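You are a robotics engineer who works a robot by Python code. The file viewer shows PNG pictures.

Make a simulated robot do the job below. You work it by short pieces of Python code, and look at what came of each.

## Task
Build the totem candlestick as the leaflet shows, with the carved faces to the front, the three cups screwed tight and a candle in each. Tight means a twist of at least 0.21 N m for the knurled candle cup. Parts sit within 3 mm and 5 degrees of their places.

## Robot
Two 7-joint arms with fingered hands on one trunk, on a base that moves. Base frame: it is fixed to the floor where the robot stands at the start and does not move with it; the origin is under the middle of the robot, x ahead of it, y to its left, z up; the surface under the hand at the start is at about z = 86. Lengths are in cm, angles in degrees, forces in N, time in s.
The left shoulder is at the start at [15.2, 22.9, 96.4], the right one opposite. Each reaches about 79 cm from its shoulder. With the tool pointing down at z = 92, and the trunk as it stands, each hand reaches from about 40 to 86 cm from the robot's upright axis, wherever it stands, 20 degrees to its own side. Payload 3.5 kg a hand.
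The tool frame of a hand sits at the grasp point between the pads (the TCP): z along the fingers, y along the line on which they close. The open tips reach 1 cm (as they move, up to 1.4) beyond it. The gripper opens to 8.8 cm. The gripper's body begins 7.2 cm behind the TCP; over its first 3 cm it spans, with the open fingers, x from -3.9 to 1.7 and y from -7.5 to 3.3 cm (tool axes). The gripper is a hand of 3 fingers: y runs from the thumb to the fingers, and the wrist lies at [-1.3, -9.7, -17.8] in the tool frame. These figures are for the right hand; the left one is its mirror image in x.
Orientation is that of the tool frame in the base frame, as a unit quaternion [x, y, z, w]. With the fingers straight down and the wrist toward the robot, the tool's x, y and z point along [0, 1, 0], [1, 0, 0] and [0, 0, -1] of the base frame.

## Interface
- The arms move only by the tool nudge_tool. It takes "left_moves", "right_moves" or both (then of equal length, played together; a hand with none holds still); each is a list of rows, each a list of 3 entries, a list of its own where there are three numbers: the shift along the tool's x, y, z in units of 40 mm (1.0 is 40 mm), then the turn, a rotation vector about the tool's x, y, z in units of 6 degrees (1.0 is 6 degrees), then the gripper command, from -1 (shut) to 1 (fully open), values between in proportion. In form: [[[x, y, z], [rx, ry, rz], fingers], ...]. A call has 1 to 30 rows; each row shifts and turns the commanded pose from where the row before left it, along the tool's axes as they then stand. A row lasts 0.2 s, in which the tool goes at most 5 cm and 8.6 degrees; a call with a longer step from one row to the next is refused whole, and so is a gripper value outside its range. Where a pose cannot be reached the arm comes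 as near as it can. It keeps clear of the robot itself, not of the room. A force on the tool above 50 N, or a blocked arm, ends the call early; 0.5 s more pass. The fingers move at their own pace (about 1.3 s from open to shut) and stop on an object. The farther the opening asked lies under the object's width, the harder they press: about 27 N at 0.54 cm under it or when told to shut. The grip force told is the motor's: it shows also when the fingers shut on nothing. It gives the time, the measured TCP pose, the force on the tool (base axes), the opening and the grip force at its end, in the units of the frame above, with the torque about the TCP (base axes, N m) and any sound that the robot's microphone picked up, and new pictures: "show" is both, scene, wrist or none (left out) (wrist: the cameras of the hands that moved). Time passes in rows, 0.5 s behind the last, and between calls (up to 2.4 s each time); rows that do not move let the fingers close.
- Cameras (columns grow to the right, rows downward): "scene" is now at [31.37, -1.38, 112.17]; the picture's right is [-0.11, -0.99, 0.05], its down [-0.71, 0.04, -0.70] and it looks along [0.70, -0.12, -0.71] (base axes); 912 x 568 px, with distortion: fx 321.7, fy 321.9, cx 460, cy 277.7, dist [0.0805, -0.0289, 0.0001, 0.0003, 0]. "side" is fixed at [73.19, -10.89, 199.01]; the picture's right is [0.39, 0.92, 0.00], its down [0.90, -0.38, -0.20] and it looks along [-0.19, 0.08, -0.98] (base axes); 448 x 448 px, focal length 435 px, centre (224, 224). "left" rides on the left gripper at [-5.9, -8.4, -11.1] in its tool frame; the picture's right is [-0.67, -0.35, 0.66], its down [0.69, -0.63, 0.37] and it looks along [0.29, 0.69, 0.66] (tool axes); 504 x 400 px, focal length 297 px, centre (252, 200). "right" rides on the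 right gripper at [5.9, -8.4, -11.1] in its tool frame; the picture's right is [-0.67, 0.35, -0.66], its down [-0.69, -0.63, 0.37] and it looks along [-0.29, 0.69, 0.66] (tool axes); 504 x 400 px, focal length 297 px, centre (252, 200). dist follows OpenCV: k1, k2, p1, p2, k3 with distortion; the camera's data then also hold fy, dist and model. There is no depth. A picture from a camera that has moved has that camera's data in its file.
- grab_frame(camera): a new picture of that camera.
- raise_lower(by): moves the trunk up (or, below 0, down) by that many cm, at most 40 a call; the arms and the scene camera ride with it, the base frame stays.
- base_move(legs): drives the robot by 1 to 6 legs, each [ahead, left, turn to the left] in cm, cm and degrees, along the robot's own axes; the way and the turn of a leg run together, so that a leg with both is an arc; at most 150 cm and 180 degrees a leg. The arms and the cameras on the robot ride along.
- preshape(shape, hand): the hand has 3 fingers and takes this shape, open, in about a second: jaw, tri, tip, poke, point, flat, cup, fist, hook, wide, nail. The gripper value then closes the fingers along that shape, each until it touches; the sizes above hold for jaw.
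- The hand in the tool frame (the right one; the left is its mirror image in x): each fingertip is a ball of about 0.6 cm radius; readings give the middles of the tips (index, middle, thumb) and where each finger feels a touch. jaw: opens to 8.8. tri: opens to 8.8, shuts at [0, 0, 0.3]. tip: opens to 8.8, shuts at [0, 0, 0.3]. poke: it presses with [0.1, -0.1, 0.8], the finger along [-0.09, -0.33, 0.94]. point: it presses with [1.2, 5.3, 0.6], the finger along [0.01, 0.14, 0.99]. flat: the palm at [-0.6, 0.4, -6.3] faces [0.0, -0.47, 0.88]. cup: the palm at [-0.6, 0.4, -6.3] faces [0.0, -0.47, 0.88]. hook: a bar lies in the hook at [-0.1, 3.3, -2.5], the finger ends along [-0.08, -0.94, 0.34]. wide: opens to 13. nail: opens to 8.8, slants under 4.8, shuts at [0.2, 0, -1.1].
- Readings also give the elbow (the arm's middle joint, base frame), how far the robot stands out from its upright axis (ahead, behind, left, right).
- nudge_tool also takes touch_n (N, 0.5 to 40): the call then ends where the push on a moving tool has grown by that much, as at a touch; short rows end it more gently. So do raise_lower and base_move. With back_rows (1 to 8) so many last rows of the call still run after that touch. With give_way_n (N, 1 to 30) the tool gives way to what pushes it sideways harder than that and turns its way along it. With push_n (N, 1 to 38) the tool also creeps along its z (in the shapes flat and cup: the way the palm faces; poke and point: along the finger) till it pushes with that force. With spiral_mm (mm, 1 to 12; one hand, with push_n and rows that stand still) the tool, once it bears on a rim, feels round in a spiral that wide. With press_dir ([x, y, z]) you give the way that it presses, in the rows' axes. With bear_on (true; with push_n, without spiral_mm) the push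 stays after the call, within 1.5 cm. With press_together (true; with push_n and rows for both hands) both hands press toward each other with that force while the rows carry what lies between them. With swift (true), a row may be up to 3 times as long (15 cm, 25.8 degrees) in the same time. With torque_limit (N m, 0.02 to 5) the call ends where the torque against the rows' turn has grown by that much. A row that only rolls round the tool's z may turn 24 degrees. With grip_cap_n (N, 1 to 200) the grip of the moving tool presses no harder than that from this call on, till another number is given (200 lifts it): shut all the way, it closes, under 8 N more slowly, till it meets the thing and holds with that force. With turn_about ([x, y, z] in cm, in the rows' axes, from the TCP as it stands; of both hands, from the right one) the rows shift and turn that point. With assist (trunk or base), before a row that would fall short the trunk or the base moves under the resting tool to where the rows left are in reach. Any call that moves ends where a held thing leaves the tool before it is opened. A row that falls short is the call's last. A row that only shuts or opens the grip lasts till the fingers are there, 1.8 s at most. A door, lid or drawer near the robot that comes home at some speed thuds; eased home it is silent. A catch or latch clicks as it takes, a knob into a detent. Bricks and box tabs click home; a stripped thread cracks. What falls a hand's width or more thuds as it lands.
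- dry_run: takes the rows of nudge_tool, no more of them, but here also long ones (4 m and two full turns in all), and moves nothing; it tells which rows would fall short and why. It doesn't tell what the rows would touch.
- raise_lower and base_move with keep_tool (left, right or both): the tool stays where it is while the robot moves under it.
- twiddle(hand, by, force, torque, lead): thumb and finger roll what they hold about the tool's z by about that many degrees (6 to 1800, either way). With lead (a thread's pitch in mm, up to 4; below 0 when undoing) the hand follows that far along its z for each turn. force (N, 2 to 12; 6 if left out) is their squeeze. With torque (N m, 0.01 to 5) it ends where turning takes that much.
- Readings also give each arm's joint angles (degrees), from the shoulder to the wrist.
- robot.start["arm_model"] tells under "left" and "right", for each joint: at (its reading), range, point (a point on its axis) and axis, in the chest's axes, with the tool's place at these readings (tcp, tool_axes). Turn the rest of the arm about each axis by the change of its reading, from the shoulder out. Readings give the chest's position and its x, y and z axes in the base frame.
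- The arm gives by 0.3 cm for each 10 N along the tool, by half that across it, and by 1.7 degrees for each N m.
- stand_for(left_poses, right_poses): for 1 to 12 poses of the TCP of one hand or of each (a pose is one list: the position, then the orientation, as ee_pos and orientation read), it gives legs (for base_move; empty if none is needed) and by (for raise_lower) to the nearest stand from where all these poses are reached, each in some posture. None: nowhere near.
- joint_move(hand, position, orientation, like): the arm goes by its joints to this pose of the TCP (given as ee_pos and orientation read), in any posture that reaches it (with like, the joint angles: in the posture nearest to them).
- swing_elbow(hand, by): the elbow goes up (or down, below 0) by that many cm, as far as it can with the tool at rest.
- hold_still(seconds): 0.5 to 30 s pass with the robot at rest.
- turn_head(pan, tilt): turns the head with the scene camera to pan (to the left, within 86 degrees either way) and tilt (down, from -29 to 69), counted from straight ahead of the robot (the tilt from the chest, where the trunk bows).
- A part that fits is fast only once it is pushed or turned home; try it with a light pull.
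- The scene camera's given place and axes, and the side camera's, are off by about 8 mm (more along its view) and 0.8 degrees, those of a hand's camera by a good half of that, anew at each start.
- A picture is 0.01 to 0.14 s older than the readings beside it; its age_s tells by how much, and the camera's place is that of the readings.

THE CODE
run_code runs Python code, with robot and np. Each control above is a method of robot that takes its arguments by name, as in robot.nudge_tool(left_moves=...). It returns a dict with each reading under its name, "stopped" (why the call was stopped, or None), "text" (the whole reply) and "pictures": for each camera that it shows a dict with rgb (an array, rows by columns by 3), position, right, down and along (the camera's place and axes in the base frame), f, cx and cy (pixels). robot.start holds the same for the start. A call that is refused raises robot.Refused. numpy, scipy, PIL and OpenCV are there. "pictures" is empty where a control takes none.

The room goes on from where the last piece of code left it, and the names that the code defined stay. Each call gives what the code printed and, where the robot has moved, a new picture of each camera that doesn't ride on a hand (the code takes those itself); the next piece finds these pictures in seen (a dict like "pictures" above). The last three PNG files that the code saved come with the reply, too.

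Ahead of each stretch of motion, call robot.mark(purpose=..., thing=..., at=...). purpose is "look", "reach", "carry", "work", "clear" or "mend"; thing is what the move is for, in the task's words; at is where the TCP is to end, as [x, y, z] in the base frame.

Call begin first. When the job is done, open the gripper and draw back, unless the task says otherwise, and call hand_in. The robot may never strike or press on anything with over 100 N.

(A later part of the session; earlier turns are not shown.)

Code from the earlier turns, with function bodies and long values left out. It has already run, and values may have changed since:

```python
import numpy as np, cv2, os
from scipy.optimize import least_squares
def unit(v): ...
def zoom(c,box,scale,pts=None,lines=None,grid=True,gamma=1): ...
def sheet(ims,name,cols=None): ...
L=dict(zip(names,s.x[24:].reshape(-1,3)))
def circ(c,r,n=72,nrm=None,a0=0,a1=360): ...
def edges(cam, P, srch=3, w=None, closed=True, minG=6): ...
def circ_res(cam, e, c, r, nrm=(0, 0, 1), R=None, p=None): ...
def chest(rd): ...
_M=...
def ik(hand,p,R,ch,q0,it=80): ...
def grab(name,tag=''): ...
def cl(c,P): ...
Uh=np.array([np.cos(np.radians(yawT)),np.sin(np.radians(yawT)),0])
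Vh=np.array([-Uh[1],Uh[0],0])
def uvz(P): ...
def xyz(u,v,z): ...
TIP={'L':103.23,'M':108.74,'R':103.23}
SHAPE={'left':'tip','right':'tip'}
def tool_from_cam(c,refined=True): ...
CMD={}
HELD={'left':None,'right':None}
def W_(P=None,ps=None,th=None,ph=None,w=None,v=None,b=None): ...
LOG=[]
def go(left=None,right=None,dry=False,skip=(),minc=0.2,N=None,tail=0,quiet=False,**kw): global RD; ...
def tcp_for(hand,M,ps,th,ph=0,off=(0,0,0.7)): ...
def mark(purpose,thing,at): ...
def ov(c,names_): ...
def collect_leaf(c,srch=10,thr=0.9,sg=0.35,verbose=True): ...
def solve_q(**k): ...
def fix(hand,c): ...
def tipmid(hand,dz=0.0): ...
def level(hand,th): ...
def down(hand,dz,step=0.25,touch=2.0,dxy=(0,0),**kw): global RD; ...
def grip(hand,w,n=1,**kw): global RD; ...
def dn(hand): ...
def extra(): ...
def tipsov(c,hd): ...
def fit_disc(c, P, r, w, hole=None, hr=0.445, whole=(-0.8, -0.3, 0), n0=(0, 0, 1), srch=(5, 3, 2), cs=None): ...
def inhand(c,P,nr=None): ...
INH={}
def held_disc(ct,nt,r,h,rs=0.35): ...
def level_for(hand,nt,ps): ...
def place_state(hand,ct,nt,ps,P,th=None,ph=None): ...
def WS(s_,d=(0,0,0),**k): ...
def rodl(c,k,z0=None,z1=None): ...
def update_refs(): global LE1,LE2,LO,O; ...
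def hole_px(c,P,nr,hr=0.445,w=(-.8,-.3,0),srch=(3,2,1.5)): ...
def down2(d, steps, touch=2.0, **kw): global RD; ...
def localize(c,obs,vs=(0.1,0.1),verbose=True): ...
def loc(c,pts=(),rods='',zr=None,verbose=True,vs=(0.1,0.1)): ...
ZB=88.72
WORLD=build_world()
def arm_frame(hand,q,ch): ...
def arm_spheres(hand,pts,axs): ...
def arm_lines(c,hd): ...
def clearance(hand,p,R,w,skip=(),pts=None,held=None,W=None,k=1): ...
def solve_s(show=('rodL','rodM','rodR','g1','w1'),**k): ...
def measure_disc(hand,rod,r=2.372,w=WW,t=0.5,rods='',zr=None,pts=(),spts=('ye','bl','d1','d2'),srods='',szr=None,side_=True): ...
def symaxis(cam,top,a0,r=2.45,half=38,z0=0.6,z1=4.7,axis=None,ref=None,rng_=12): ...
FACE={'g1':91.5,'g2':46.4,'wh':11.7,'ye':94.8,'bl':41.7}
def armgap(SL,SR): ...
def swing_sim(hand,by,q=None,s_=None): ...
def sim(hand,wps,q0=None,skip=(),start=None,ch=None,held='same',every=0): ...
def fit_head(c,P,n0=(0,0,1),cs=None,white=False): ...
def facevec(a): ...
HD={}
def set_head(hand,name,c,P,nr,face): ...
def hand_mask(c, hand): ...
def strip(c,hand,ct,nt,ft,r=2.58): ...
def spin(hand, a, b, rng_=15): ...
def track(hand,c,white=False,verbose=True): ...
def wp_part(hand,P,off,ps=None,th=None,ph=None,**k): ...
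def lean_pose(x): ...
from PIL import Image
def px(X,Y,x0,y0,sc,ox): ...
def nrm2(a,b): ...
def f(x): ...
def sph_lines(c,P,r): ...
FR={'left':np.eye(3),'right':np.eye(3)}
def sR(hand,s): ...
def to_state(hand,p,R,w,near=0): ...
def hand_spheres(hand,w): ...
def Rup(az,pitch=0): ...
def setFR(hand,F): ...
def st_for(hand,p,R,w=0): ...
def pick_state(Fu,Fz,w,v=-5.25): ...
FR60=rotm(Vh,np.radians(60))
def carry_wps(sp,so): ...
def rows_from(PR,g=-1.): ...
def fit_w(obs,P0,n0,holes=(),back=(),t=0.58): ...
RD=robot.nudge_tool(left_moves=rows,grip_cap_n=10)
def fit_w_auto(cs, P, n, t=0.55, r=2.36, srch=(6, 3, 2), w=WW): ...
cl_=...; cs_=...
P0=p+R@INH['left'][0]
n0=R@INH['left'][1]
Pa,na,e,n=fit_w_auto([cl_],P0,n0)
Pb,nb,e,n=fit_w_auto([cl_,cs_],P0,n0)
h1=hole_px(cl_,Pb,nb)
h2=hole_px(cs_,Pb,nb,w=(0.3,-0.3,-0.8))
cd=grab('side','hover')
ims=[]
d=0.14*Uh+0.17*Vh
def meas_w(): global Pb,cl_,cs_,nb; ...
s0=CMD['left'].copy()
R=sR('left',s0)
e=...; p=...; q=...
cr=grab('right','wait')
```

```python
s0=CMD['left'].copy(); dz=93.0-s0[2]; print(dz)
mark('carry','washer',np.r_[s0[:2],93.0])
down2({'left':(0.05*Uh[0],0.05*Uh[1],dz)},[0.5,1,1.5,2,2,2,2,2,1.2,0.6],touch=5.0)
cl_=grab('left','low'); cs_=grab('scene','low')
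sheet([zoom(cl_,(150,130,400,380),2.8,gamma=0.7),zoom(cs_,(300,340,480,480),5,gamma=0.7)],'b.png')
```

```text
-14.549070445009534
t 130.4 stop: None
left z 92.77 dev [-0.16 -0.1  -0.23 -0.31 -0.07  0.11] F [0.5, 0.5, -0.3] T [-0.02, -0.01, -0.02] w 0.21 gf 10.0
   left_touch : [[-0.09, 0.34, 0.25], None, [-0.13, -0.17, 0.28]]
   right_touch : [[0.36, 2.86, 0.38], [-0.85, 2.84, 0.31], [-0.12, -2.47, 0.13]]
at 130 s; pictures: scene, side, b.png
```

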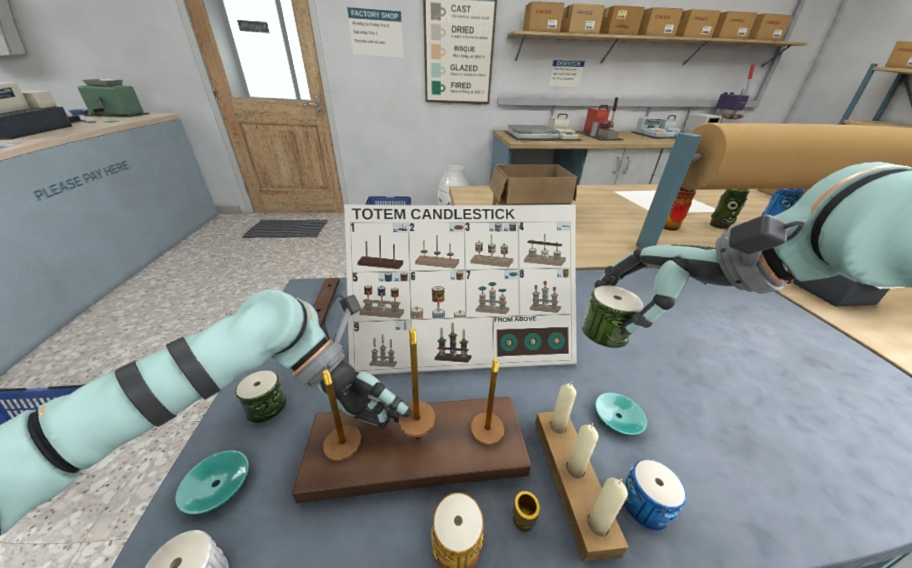

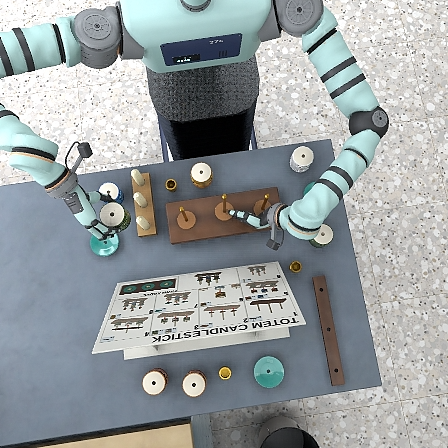

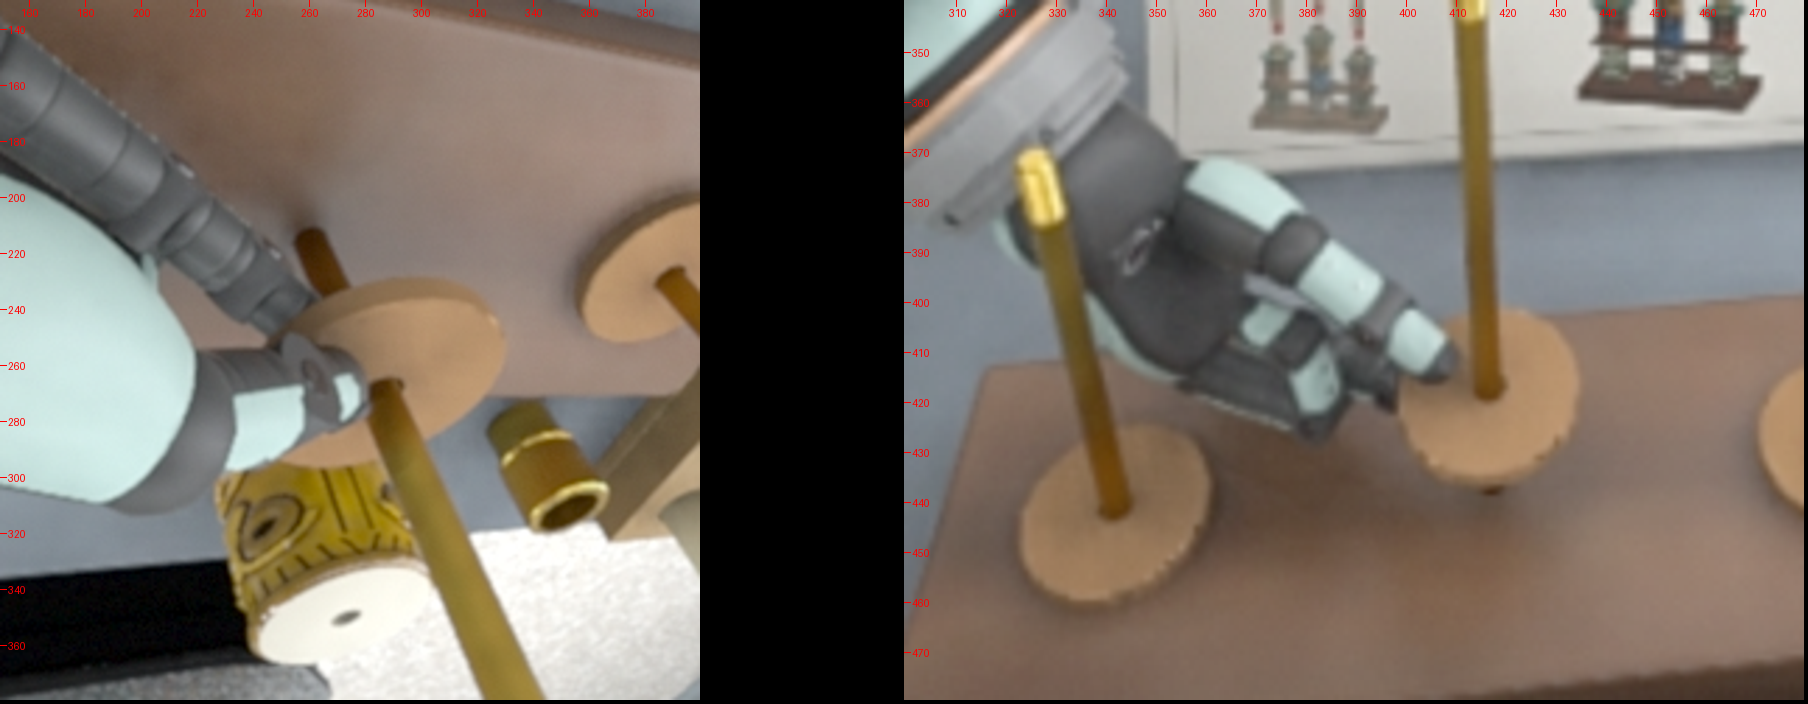

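```python
print({k:uvz(L[k]).round(2).tolist() for k in ('g2','wh','ye','bl','rodL','rodM','rodR')})
FR['left']=np.eye(3); _c=CMD['left'].copy(); SHAPE['left']='jaw'; _h=HELD['left']; HELD['left']=None
def pick_state_head(hand,name,ps,th=30,z=89.3,w=7.6):
    return np.r_[tcp_for(hand,np.r_[L[name][:2],z],ps,th,0,(-0.1 if hand=='right' else 0.1,0,0.35)),ps,th,0,w]
def vscan(hand,s_,dzs,q,skip=(),ch=None,w=None,held=None):
    ch=ch or chest(RD); R=sR(hand,s_); out=[]; mg=999; em=0; rg=_M[hand]['rg']
    for dz in dzs:
        p=s_[:3]+[0,0,dz]; q,e,pts=ik(hand,p,R,ch,q,it=120); em=max(em,e); m_=np.minimum(q-rg[:,0],rg[:,1]-q)
        if m_.min()<mg: mg=m_.min(); mj=m_.argmin()+1
        out+=clearance(hand,p,R,w or s_[6],skip,pts,held,k=4)
    sn={}
    for o in sorted(out): sn.setdefault(o[1],o)
    return 'e%.1f mg%d(j%d) q%s elb%s %s'%(em,mg,mj,np.round(q).astype(int).tolist(),uvz(pts[3]).round().astype(int).tolist(),[(o[0],o[1],o[2]) for o in list(sn.values())[:3]]),q
q0=np.array([75,55,-70,115,70,-50,90.])
for ps in (40,25,10,0):
    s_=pick_state_head('left','g2',ps); print('g2 pick',ps,vscan('left',s_,(8,4,0),q0,('g2','table'))[0])
    s2=s_.copy(); s2[:2]+=L['rodL'][:2]-L['g2'][:2]; s2[3]-=46.4; s2[2]+=3.15; print('   place',ps-46.4,vscan('left',s2,(14.5,10,5,0),q0,('table','wL'),w=5.5)[0])
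for ps in (-75,-60,-45,-30,-15,0):
    s_=pick_state_head('left','wh',ps); print('wh pick',ps,vscan('left',s_,(8,4,0),q0,('wh','table'))[0])
    s2=s_.copy(); s2[:2]+=L['rodM'][:2]-L['wh'][:2]; s2[3]-=11.7; s2[2]+=3.15; print('   place',ps-11.7,vscan('left',s2,(20,15,10,5,0),q0,('table',),w=5.5)[0])
FR['left']=FR60; SHAPE['left']='tip'; HELD['left']=_h
```

```text
{'g2': [9.26, 23.64, 91.6], 'wh': [-11.82, 22.56, 91.6], 'ye': [-11.46, -4.41, 91.6], 'bl': [-9.72, -28.73, 91.6], 'rodL': [-0.01, 9.99, 89.5], 'rodM': [0.0, 0.0, 89.5], 'rodR': [0.01, -9.99, 89.5]}
g2 pick 40 e0.0 mg26(j4) q[70, 73, -66, 116, 60, -78, 145] elb[-22, 48, 109] [(4.6, 'd1', 3), (5.2, 'base', 0), (6.5, 'rodL', 35)]
   place -6.399999999999999 e0.0 mg17(j4) q[76, 72, -67, 126, 70, -54, 103] elb[-21, 47, 111] [(2.0, 'rodL', 18), (2.8, 'base', 20), (8.7, 'rodM', 10)]
g2 pick 25 e0.0 mg29(j4) q[68, 77, -65, 113, 60, -59, 121] elb[-23, 49, 110] [(3.8, 'd1', 2), (6.0, 'bar', 10), (6.2, 'base', 0)]
   place -21.4 e0.0 mg24(j4) q[78, 73, -69, 119, 89, -43, 69] elb[-21, 47, 111] [(2.0, 'rodL', 18), (2.8, 'base', 20), (7.8, 'rodM', 10)]
g2 pick 10 e0.0 mg35(j4) q[70, 79, -67, 107, 72, -42, 91] elb[-24, 49, 110] [(3.2, 'd1', 0), (5.5, 'bar', 10), (6.5, 'c2', 10)]
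   place -36.4 e0.0 mg31(j5) q[77, 70, -66, 110, 114, -47, 36] elb[-20, 46, 110] [(2.0, 'rodL', 19), (2.8, 'base', 20), (7.0, 'rodM', 10)]
g2 pick 0 e0.0 mg40(j4) q[71, 79, -69, 102, 90, -36, 64] elb[-24, 49, 111] [(3.0, 'd1', 0), (5.3, 'bar', 20), (5.7, 'c2', 10)]
   place -46.4 e0.0 mg21(j5) q[76, 66, -64, 104, 127, -55, 21] elb[-19, 45, 109] [(2.0, 'rodL', 19), (2.8, 'base', 20), (6.5, 'rodM', 10)]
wh pick -75 e0.0 mg2(j5) q[51, 80, -45, 111, 152, -83, -10] elb[-28, 51, 107] [(4.6, 'base', 23), (5.5, 'd1', 25), (9.5, 'wL', 24)]
   place -86.7 e0.0 mg2(j5) q[75, 26, -39, 69, 139, -111, 12] elb[-12, 28, 101] [(1.7, 'rodL', 35), (2.0, 'rodM', 19), (2.8, 'base', 20)]
wh pick -60 e0.0 mg4(j5) q[59, 91, -61, 118, 150, -59, -15] elb[-30, 52, 113] [(4.6, 'd1', 24), (4.7, 'base', 22), (9.5, 'wL', 23)]
   place -71.7 e0.0 mg4(j5) q[83, 42, -63, 82, 140, -76, 7] elb[-12, 34, 107] [(1.6, 'rodL', 36), (2.0, 'rodM', 19), (2.8, 'base', 20)]
wh pick -45 e0.0 mg11(j5) q[59, 98, -65, 125, 143, -42, -9] elb[-33, 53, 115] [(3.7, 'd1', 23), (4.9, 'base', 10), (9.8, 'wL', 12)]
   place -56.7 e0.0 mg17(j5) q[82, 48, -65, 93, 126, -61, 22] elb[-13, 37, 107] [(-0.7, 'rodL', 33), (2.0, 'rodM', 19), (2.8, 'base', 20)]
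wh pick -30 e0.0 mg9(j4) q[62, 104, -72, 133, 125, -26, 8] elb[-35, 53, 117] [(2.8, 'd1', 22), (5.1, 'base', 10), (9.9, 'wL', 10)]
   place -41.7 e0.0 mg31(j5) q[83, 53, -68, 104, 107, -50, 45] elb[-14, 39, 109] [(-2.9, 'rodL', 33), (2.0, 'rodM', 19), (2.8, 'base', 20)]
wh pick -15 e0.0 mg2(j4) q[42, 107, -53, 140, 80, -20, 59] elb[-36, 53, 118] [(2.2, 'd1', 21), (5.8, 'base', 10), (10.4, 'wL', 10)]
   place -26.7 e0.0 mg31(j4) q[84, 55, -71, 112, 83, -49, 78] elb[-15, 40, 109] [(-1.8, 'rodL', 33), (2.0, 'rodM', 19), (2.8, 'base', 20)]
wh pick 0 e0.4 mg2(j1) q[-64, 114, 51, 141, 38, -28, 117] elb[-36, 52, 120] [(1.8, 'd1', 20), (6.8, 'base', 10), (11.2, 'wL', 10)]
   place -11.7 e0.0 mg24(j4) q[84, 54, -71, 119, 68, -61, 109] elb[-14, 40, 109] [(0.7, 'rodL', 33), (2.0, 'rodM', 19), (2.8, 'base', 20)]
at 130 s; pictures: none, as the robot has not moved
```

```python
def head_place_state(hand,rod,ztop,face0=0.):
    h_=HD[hand]; ps=CMD[hand][3]; th=CMD[hand][4]; ph=CMD[hand][5]
    def f(a):
        R=sR(hand,[0,0,0,*a]); n=R@h_['nt']; fw=R@h_['ft']; fa=np.degrees(np.arctan2(np.cross(-Uh,fw)[2],-Uh@fw)); fa=(fa-face0+90)%180-90
        return np.r_[n[:2]*57.3,fa]
    a=least_squares(f,[h_.get('ps_place',ps),th,ph]).x
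    return np.r_[np.r_[L['rod'+rod][:2],ztop]-sR(hand,[0,0,0,*a])@h_['ct'],a,CMD[hand][6]]
HD['right']['ps_place']=-24
sr=head_place_state('right','R',TIP['R']+5.45+0.7); print(uvz(sr[:3]),sr[3:])
wR=[WS(sr,(0,0,1.2),b=1.5,v=2.5),WS(sr,v=1)]
q,_=sim('right',wR); print(vscan('right',sr,(0,-3,-6,-9,-12,-14.3),q,('table','wR'),w=5.5)[0])
HELD['left']=None
FR['left']=np.eye(3); sg=pick_state_head('left','g2',25); Rg=sR('left',sg); FR['left']=FR60
sh=st_for('left',sg[:3]+[0,0,5.0],Rg,5.0); s0=CMD['left'].copy(); s0[6]=1.7; R=sR('left',s0)
wL=[W_(s0[:3]-2.6*R[:,2],v=1.2,b=1.2),W_(xyz(5.5,9,99),b=4),W_(xyz(9,19,99.5),ps=sh[3]*0.7+s0[3]*0.3,th=sh[4]*0.7+s0[4]*0.3,ph=sh[5]*0.7+s0[5]*0.3,w=3,b=4),WS(sh,w=5)]
sim('left',wL,start=s0,skip=('rodM',))
```

```text
[ -0.02  -9.94 107.23] [-23.52  27.44  -0.42   0.  ]
  right 7 [(1.8, 'rodR', 107, 7), (6.8, 'rodM', 56, 7), (7.2, 'wick1', 110, 3), (8.0, 'k1', 110, 3)] ik 0.0 margin 14 j4 [112.  72. -76. 130.  96. -91. 149.] elbow [-19. -42. 123.]
e0.0 mg10(j4) q[94, 65, -85, 133, 66, -88, 159] elb[-17, -42, 115] [(1.7, 'rodR', 19), (3.0, 'base', 20), (3.7, 'k1', 29)]
  left 16 [(1.0, 'base', 26, 0), (1.1, 'wL', 27, 1), (1.2, 'rodL', 31, 0), (2.2, 'g2', 0, 16)] ik 0.0 margin 8 j5 [ 58.  72. -40. 114.  72. -75. 113.] elbow [-24.  49. 106.]
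at 130 s; pictures: none, as the robot has not moved
```

```python
CMD['left'][6]=1.7
mark('clear','washer',sh[:3])
grip('left',1.7)
mark('carry','green head',sr[:3])
go(left=wL,right=wR,skip=('rodM',),tail=1)
setFR('left',np.eye(3)); print(CMD['left'])
RD=robot.preshape(shape='jaw',hand='left'); LOG.append(RD['text']); SHAPE['left']='jaw'; CMD['left'][6]=8.8
WORLD['wM']=('cyl',L['rodM'][:2].copy(),2.4,ZB,ZB+0.55)
cl_=grab('left','g2'); cr=grab('right','hov'); cs_=grab('scene','hov')
sheet([Image.fromarray(k.rgb).resize((756,600),Image.LANCZOS) for k in (cl_,cr)],'a.png')
```

```text
left t 131.9 stop: None pos [52.3, -0.01, 92.72] w 1.67 gf 0.0 F [-0.2, 0.3, -0.1] tips [[0.03, 1.4, 0.33], [0.7, -0.4, -4.3], [0.01, -1.43, 0.18]]
   left_mean force : [0.03, -0.07, -0.12]
   right_mean force : [0.01, 0.06, -1.35]
   right_touch : [[0.34, 2.89, 0.35], [-0.81, 2.89, 0.35], [-0.11, -2.57, 0.24]]
left rows 17 clear [(1.0, 'base', 26, 0), (1.2, 'wL', 26, 2), (2.2, 'g2', 0, 16), (2.9, 'rodL', 26, 3)] ik 0.01 q [ 58.  72. -40. 114.  72. -75. 113.]
right rows 17 clear [(1.8, 'rodR', 107, 16), (7.3, 'wick1', 106, 2)] ik 0.01 q [113.  72. -76. 130.  95. -91. 149.]
left t 136.3 uvz [ 9.08 23.61 94.36] ang [ 42.73  66.01 -51.46] w 4.88 gf 0.1 dev [-0.16 -0.07 -0.29 -0.28 -0.2   0.25] F [0.5, 0.0, 0.0] T [0.04, -0.01, -0.03] q [56.9, 72.2, -39.8, 114.7, 71.7, -75.1, 113.7]
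right t 136.3 uvz [ -0.01 -10.05 107.43] ang [-23.26  27.32  -0.34] w 4.78 gf 11.9 dev [-0.01 -0.1   0.2   0.27 -0.13  0.08] F [-0.5, 0.4, -1.6] T [0.03, 0.0, 0.02] q [112.3, 72.4, -75.2, 130.3, 96.3, -91.5, 148.6]
   right_touch : [[0.38, 2.89, 0.34], [-0.79, 2.78, 0.37], [0.01, -2.48, 0.14]]
   left joints allow a turn about the tool's z of : [40.0, -50.0]
   right joints allow a turn about the tool's z of : [70.0, -60.0]
[65.83 19.17 94.65 25.   30.   -0.    5.  ]
at 137 s; pictures: scene, side, a.png
```

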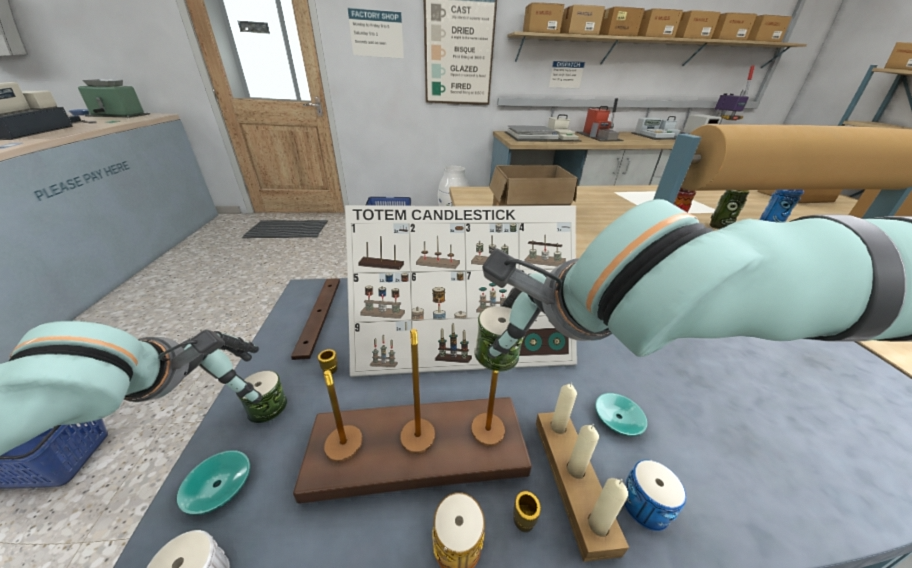

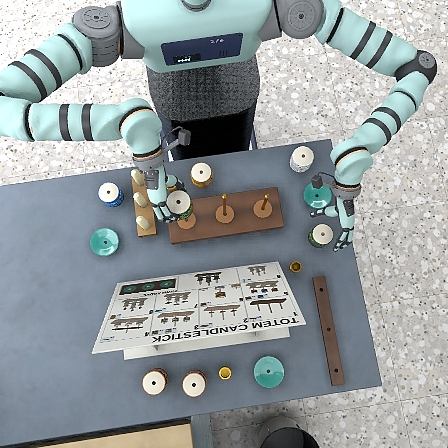

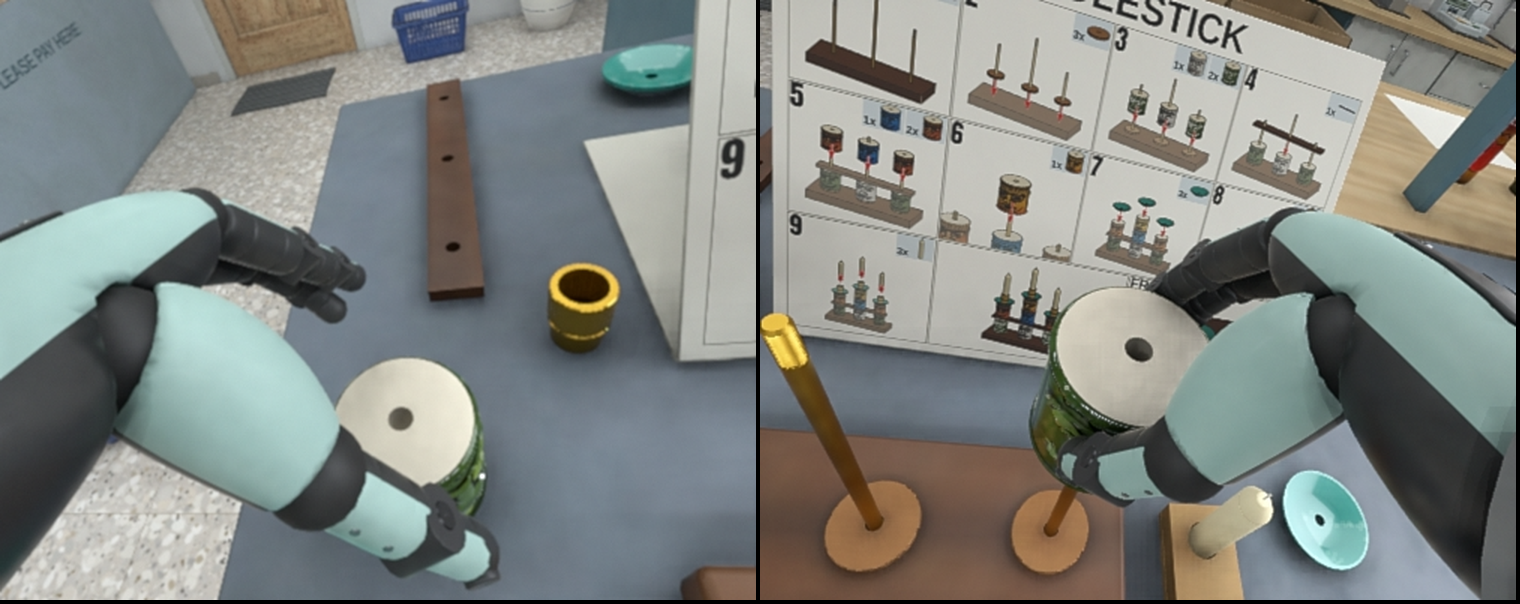

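```python
loc(cr,('d2',),'MR',{'M':(90,105),'R':(90,94)}); loc(cs_,('ye','bl','d1','d2'),'LMR',{'L':(90,100),'M':(90,105),'R':(90,100)})
P,nw,fa=track('right',cr); print('bottom off',uvz(P-5.45*nw)-uvz(L['rodR']))
P2,n2,e,n=fit_head(cr,P,nw,cs=[cr,cs_]); print(uvz(P2),np.degrees([n2@Uh,n2@Vh]),e,n)
def head_lines(k,P,n,rb=2.55): return [cl(k,circ(P,2.545,nrm=n)),cl(k,circ(P,0.45,nrm=n)),cl(k,circ(P-5.45*n,rb,nrm=n))]
ims=[]
for k,m in((cr,100),(cs_,45)):
    u=k.proj(P-3*nw); ims.append(zoom(k,(u[0]-m,u[1]-m,u[0]+m,u[1]+m),400/m,lines=head_lines(k,P,nw)+rodl(k,'R',TIP['R']-8),gamma=0.6))
sheet(ims,'b.png')
loc(cl_,('bar1','bar2','bar3') if 'bar1' in L else (),'' ); Pg,ng,e,n=fit_head(cl_,L['g2']); print('g2',uvz(Pg),np.degrees([ng@Uh,ng@Vh]),e,n, uvz(cl_.onz(cl_.proj(Pg),91.6)))
```

```text
right hov dv [ 0.09 -0.    0.01 -0.02 -0.01 -0.03] n 33 rms 0.19
scene hov dv [ 0.02 -0.02 -0.01 -0.    0.02 -0.01] n 34 rms 0.34
right g1 top [  0.09 -10.02 109.32] tilt uv [-0.02 -0.52] fit 0.11 87 slip [-0.19 -0.06 -0.11] spin (np.float64(0.0), 0.54, 12859) face 0.3
bottom off [ 0.08  0.02 14.37]
[  0.14 -10.04 109.25] [-0.86 -0.21] 0.13 165
Traceback (most recent call last):
  File "code102", line 9, in <module>
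    loc(cl_,('bar1','bar2','bar3') if 'bar1' in L else (),'' ); Pg,ng,e,n=fit_head(cl_,L['g2']); print('g2',uvz(Pg),np.degrees([ng@Uh,ng@Vh]),e,n, uvz(cl_.onz(cl_.proj(Pg),91.6)))
    ~~~^^^^^^^^^^^^^^^^^^^^^^^^^^^^^^^^^^^^^^^^^^^^^^^^^^^^^^^
  File "code41", line 18, in loc
    collect(c,pts); collect_rods(c,rods,zr)
    ~~~~~~~^^^^^^^
  File "code8", line 47, in collect
    elif n[:3]=='bar': z=obs_circle(c,L[n],0.47,WHOLE,minG=3)
                                      ~^^^
KeyError: 'bar3'
at 137 s; pictures: b.png
```

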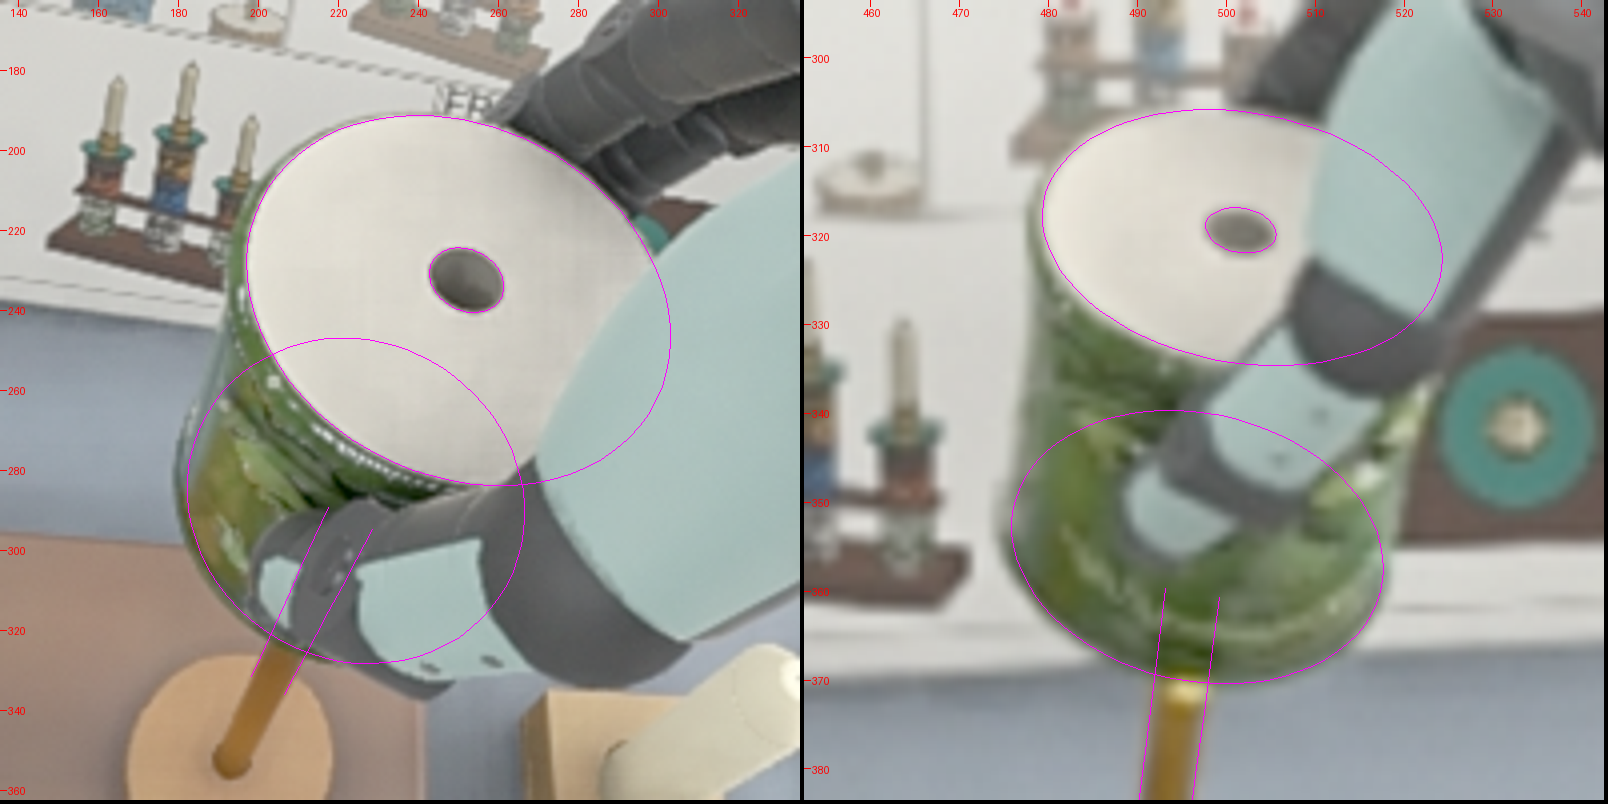

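```python
print([k for k in L])
def fit_bottom(cs,P,n,d=5.2,r0=2.68,w=None,srch=(4,2.5,2),fixr=None,arc=80):
    C=P-d*n; r=r0
    for sr in srch:
        EE=[]
        for c in cs:
            C0=circ(C,r,120,n); v=unit(np.r_[(c.p-C)[:2],0]); sel=((C0-C)@v)/r>np.cos(np.radians(arc))
            e=edges(c,C0,sr,w,minG=4); uv=c.proj(C0)
            if len(e): k=np.linalg.norm(e[:,None]-uv[None],axis=2).argmin(1); e=e[sel[k]]
            EE.append(e)
        f=lambda x:np.r_[np.concatenate([circ_res(c,e,np.r_[x[:2],C[2]],x[2],n) for c,e in zip(cs,EE) if len(e)]),(x[2]-r0)*(fixr or 0.01)]
        s=least_squares(f,np.r_[C[:2],r],loss='cauchy',f_scale=0.25); C=np.r_[s.x[:2],C[2]]; r=s.x[2]
    return C,round(r,3),round(float(np.median(np.abs(s.fun))),2),int((np.abs(s.fun)<0.4).sum()),EE
for d in (5.0,5.2,5.4):
    for cs in([cs_],[cr,cs_]):
        C,r,e,n,EE=fit_bottom(cs,P2,n2,d,w=(-0.3,-0.2,-0.7),arc=95); print(d,len(cs),uvz(C),r,e,n)
loc(cl_,[k for k in L if k[:3]=='bar'],''); Pg,ng,e,n=fit_head(cl_,L['g2']); print('g2',uvz(Pg),np.degrees([ng@Uh,ng@Vh]),e,n, uvz(cl_.onz(cl_.proj(Pg),91.6)))
ims=[]
for k,m,ee in zip((cr,cs_),(100,45),EE):
    u=k.proj(P-3*nw); ims.append(zoom(k,(u[0]-m,u[1]-m,u[0]+m,u[1]+m),350/m,lines=[cl(k,circ(C,r,nrm=n2))],pts=ee,gamma=0.6))
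sheet(ims,'c.png')
```

```text
['w1', 'w2', 'g1', 'g2', 'wh', 'ye', 'bl', 'd1', 'd2', 'bar0', 'bar1', 'bar2', 'c1', 'c2', 'rLt', 'rMt', 'rRt', 'rLb', 'rMb', 'rRb', 'lfBL', 'lfBR', 'lfTR', 'w3', 'r1', 'r2', 'd3', 'c3', 'rodL', 'rodM', 'rodR', 'w2old', 'p0', 'p1', 'p2', 'p3', 'p4', 'p5', 'p6', 'p7', 'p8', 'p9', 'p10', 'p11', 'p12', 'p13', 'p14', 'p15', 'p16', 'p17', 'p18', 'p19', 'p20', 'p21', 'p22', 'p23', 'p24', 'p25', 'p26', 'p27', 'p28', 'p29', 'p30', 'p31', 'p32', 'p33', 'p34', 'p35', 'p36', 'p37', 'p38', 'p39', 'p40', 'p41', 'p42', 'w3h', 'w1b', 'w1c']
5.0 1 [ -0.07  -9.85 104.25] 2.698 0.13 57
5.0 2 [ -0.11  -9.86 104.25] 2.667 0.22 62
5.2 1 [  0.13  -9.91 104.05] 2.721 0.14 60
5.2 2 [  0.16  -9.93 104.05] 2.727 0.13 95
5.4 1 [  0.32  -9.98 103.85] 2.738 0.13 60
5.4 2 [  0.25  -9.94 103.85] 2.725 0.25 73
left g2 dv [ 0.01 -0.01 -0.03  0.01  0.04 -0.03] n 3 rms 0.22
g2 [ 9.2  23.62 91.69] [0.2 0.6] 0.1 89 [ 9.25 23.64 91.6 ]
at 137 s; pictures: c.png
```

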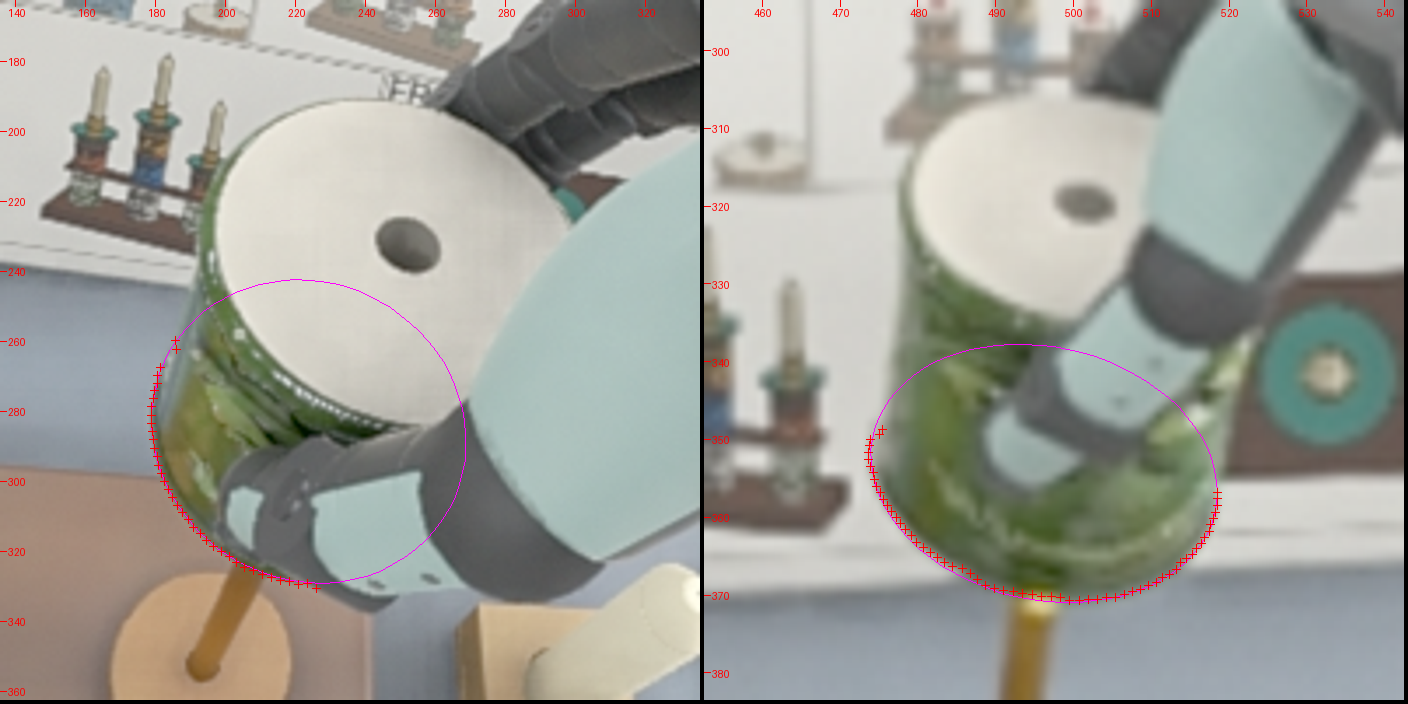

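```python
fix('left',cl_); fix('right',cr); CMD['left'][6]=7.6
sg=pick_state_head('left','g2',25); dl=sg-CMD['left']; print(dl)
d=-0.12*Uh+0.0*Vh
mark('carry','green head',CMD['right'][:3]+[0,0,-14.5])
down2({'right':(d[0],d[1],-2.4,0,-0.8,0),'left':tuple(dl[:6])},[0.3,0.3,0.25,0.25,0.25,0.3,0.35,0.4],touch=2.5)
cl_=grab('left','g2'); cr=grab('right','hov'); cs_=grab('scene','hov')
loc(cr,('d2',),'MR',{'M':(90,105),'R':(90,93)}); P,nw,fa=track('right',cr); print('bottom off',uvz(P-5.45*nw)-uvz(L['rodR']))
sheet([Image.fromarray(k.rgb).resize((756,600),Image.LANCZOS) for k in (cl_,cr)],'a.png')
```

```text
left fix [-0.28 -0.15 -0.29 -0.11  0.08  0.35]
right fix [ 0.06 -0.04  0.22  0.31  0.06 -0.01]
[ 0.28  0.15 -4.71  0.11 -0.08 -0.35  0.  ]
t 139.6 stop: None
right z 104.96 dev [-0.07  0.   -0.09 -0.05 -0.17 -0.17] F [-1.0, 0.1, -1.1] T [-0.01, 0.03, 0.01] w 4.78 gf 12.1
left z 89.62 dev [ 0.1   0.09 -0.03 -0.17 -0.09 -0.26] F [0.7, 1.2, -1.1] T [0.0, 0.02, -0.01] w 7.52 gf 0.0
   right_touch : [[0.46, 2.91, 0.36], [-0.91, 2.82, 0.36], [0.11, -2.43, 0.2]]
right hov dv [ 0.11 -0.14  0.05 -0.04 -0.02 -0.  ] n 32 rms 0.28
right g1 top [ -0.1  -10.08 106.78] tilt uv [-0.18 -0.16] fit 0.11 90 slip [-0.24 -0.06 -0.13] spin (np.float64(-0.75), 0.6, 12825) face -0.5
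bottom off [-0.1  -0.07 11.83]
at 140 s; pictures: scene, side, a.png
```

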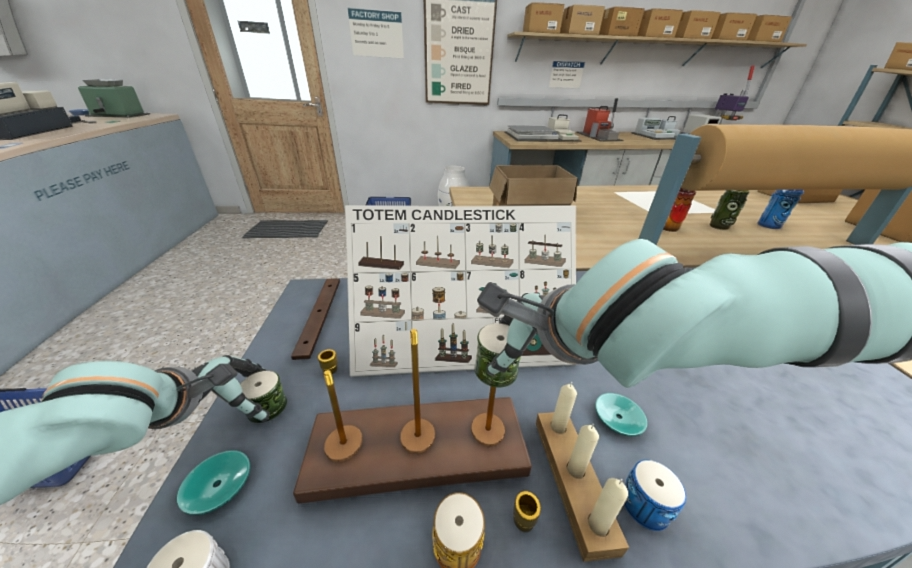

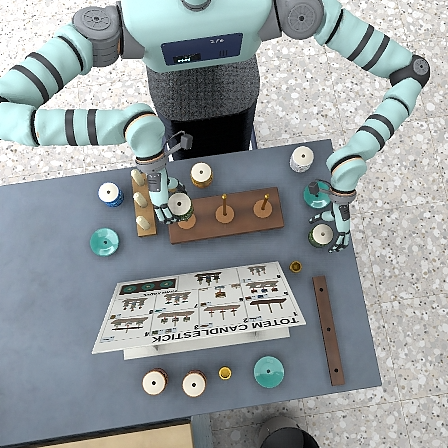

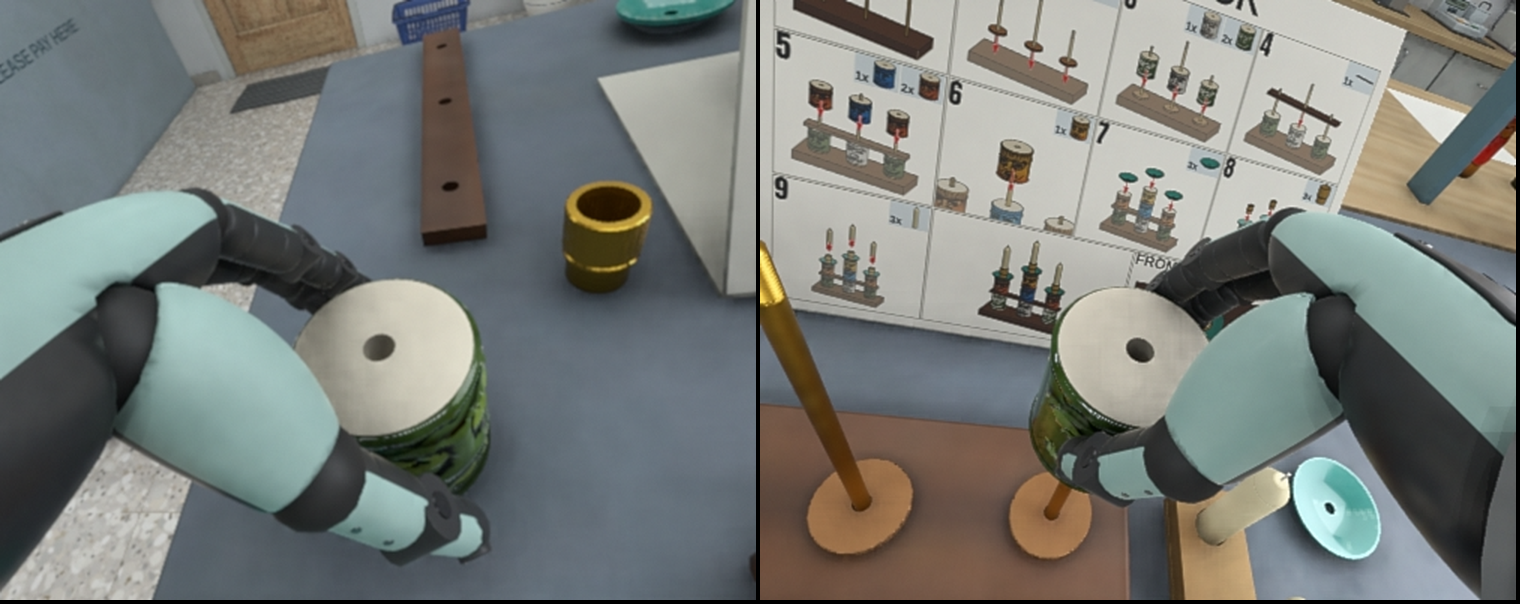

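```python
CMD['left'][6]=0; d=0.07*Uh+0.05*Vh
mark('carry','green head',CMD['right'][:3]+[0,0,-12.1])
down2({'right':(d[0],d[1],-12.35),'left':(0,0,0)},[1,2,2,2,2,1.5,0.8,0.4,0.25,0.2,0.2],touch=5,grip_cap_n=12)
print(RD['left_fingertips'])
cl_=grab('left','g2'); cr=grab('right','low'); cs_=grab('scene','low')
loc(cr,('d2',),'M',{'M':(90,102)}); P,nw,fa=track('right',cr)
loc(cl_,[k for k in L if k[:3]=='bar'],''); Pg,ng,e,n=fit_head(cl_,L['g2']); print('g2',uvz(Pg),np.degrees([ng@Uh,ng@Vh]),e,n)
sheet([Image.fromarray(k.rgb).resize((756,600),Image.LANCZOS) for k in (cl_,cr)],'b.png')
```

```text
t 143.6 stop: stopped in row 5 (left hand): the force on the tool changed by as much as was asked; the commanded pose now lies on the row's line, as far along as the tool got
right z 96.94 dev [-0.12  0.04  0.   -0.05 -0.17 -0.17] F [1.1, -0.8, -1.1] T [0.01, 0.0, 0.0] w 4.78 gf 11.8
left z 89.52 dev [ 0.15  0.13  0.   -0.13 -0.07 -0.42] F [0.2, 0.3, 3.1] T [0.01, -0.02, 0.01] w 4.8 gf 11.9
   left_touch : [[-0.47, 2.58, 0.33], [0.93, 2.53, 0.32], [-0.12, -2.73, 0.32]]
   right_touch : [[0.37, 2.81, 0.3], [-0.75, 2.85, 0.41], [-0.04, -2.5, 0.2]]
[[-0.53, 3.13, 0.25], [1.03, 3.0, 0.27], [-0.16, -3.16, 0.28]]
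right low dv [-0.02 -0.05  0.05 -0.   -0.01  0.  ] n 21 rms 0.2
right g1 top [ -0.08 -10.    98.92] tilt uv [0.4  0.13] fit 0.13 78 slip [-0.2  -0.   -0.11] spin (np.float64(0.25), 0.58, 13071) face 0.5
left g2 dv [-0.05 -0.16  0.01 -0.04 -0.02 -0.04] n 3 rms 0.54
g2 [ 9.46 23.62 91.64] [ 0.08 -0.19] 0.1 98
at 144 s; pictures: scene, side, b.png
```

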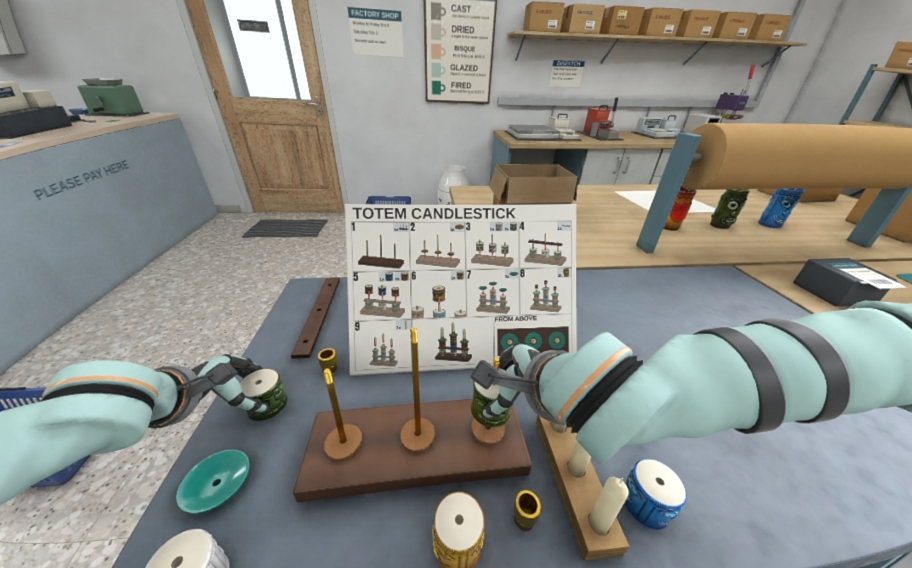

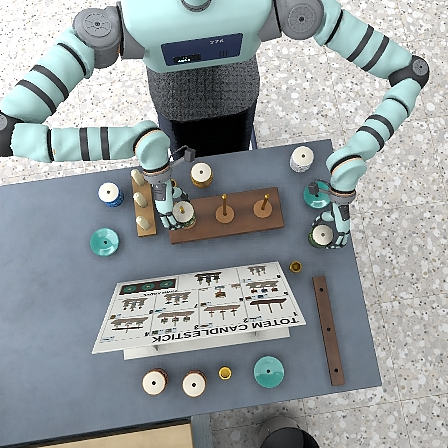

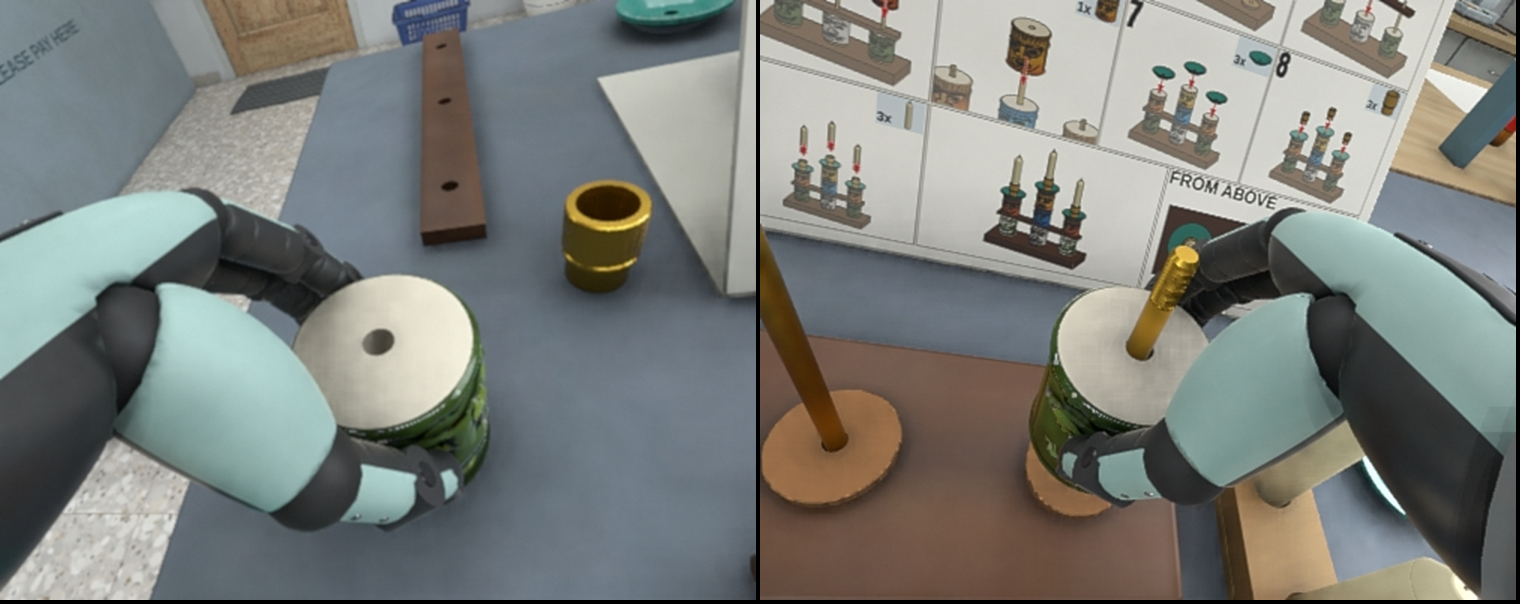

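```python
set_head('left','g2',cl_,Pg,ng,FACE['g2']); print(HD['left']['ct'],HD['left']['nt']); WORLD.pop('g2')
down2({'right':(0.04*Uh[0],0.04*Uh[1],-4.55)},[1.2,1.5,0.8,0.4,0.25,0.2,0.2],touch=3.5)
cr=grab('right','low'); cs_=grab('scene','low')
loc(cr,('d2',),'M',{'M':(90,100)}); P,nw,fa=track('right',cr)
print(symaxis(cr,P,0),FACE)
Image.fromarray(cr.rgb).resize((1008,800),Image.LANCZOS).save('c.png')
```

```text
[-1.23  0.04 -1.69] [-0.5   0.01 -0.87]
t 146.2 stop: stopped in row 7 (right hand): the force on the tool changed by as much as was asked; the commanded pose now lies on the row's line, as far along as the tool got
right z 93.2 dev [-0.07 -0.03  0.   -0.05 -0.17 -0.17] F [-0.3, -0.4, -1.2] T [-0.02, 0.0, -0.02] w 4.79 gf 11.7
   left_touch : [[-0.46, 2.73, 0.29], [0.73, 2.64, 0.32], [-0.06, -2.73, 0.28]]
   right_touch : [[0.37, 2.87, 0.31], [-0.84, 2.81, 0.25], [0.0, -2.52, 0.19]]
right low dv [ 0.07 -0.12  0.01 -0.01 -0.02 -0.01] n 14 rms 0.31
right g1 top [  0.06 -10.    95.07] tilt uv [0.26 0.12] fit 0.12 78 slip [-0.17 -0.02 -0.12] spin (np.float64(0.5), 0.51, 13199) face 0.8
(np.float64(6.4), np.float64(0.12), 'view -24') {'g1': 91.5, 'g2': 46.4, 'wh': 11.7, 'ye': 94.8, 'bl': 41.7}
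at 146 s; pictures: scene, side, c.png
```

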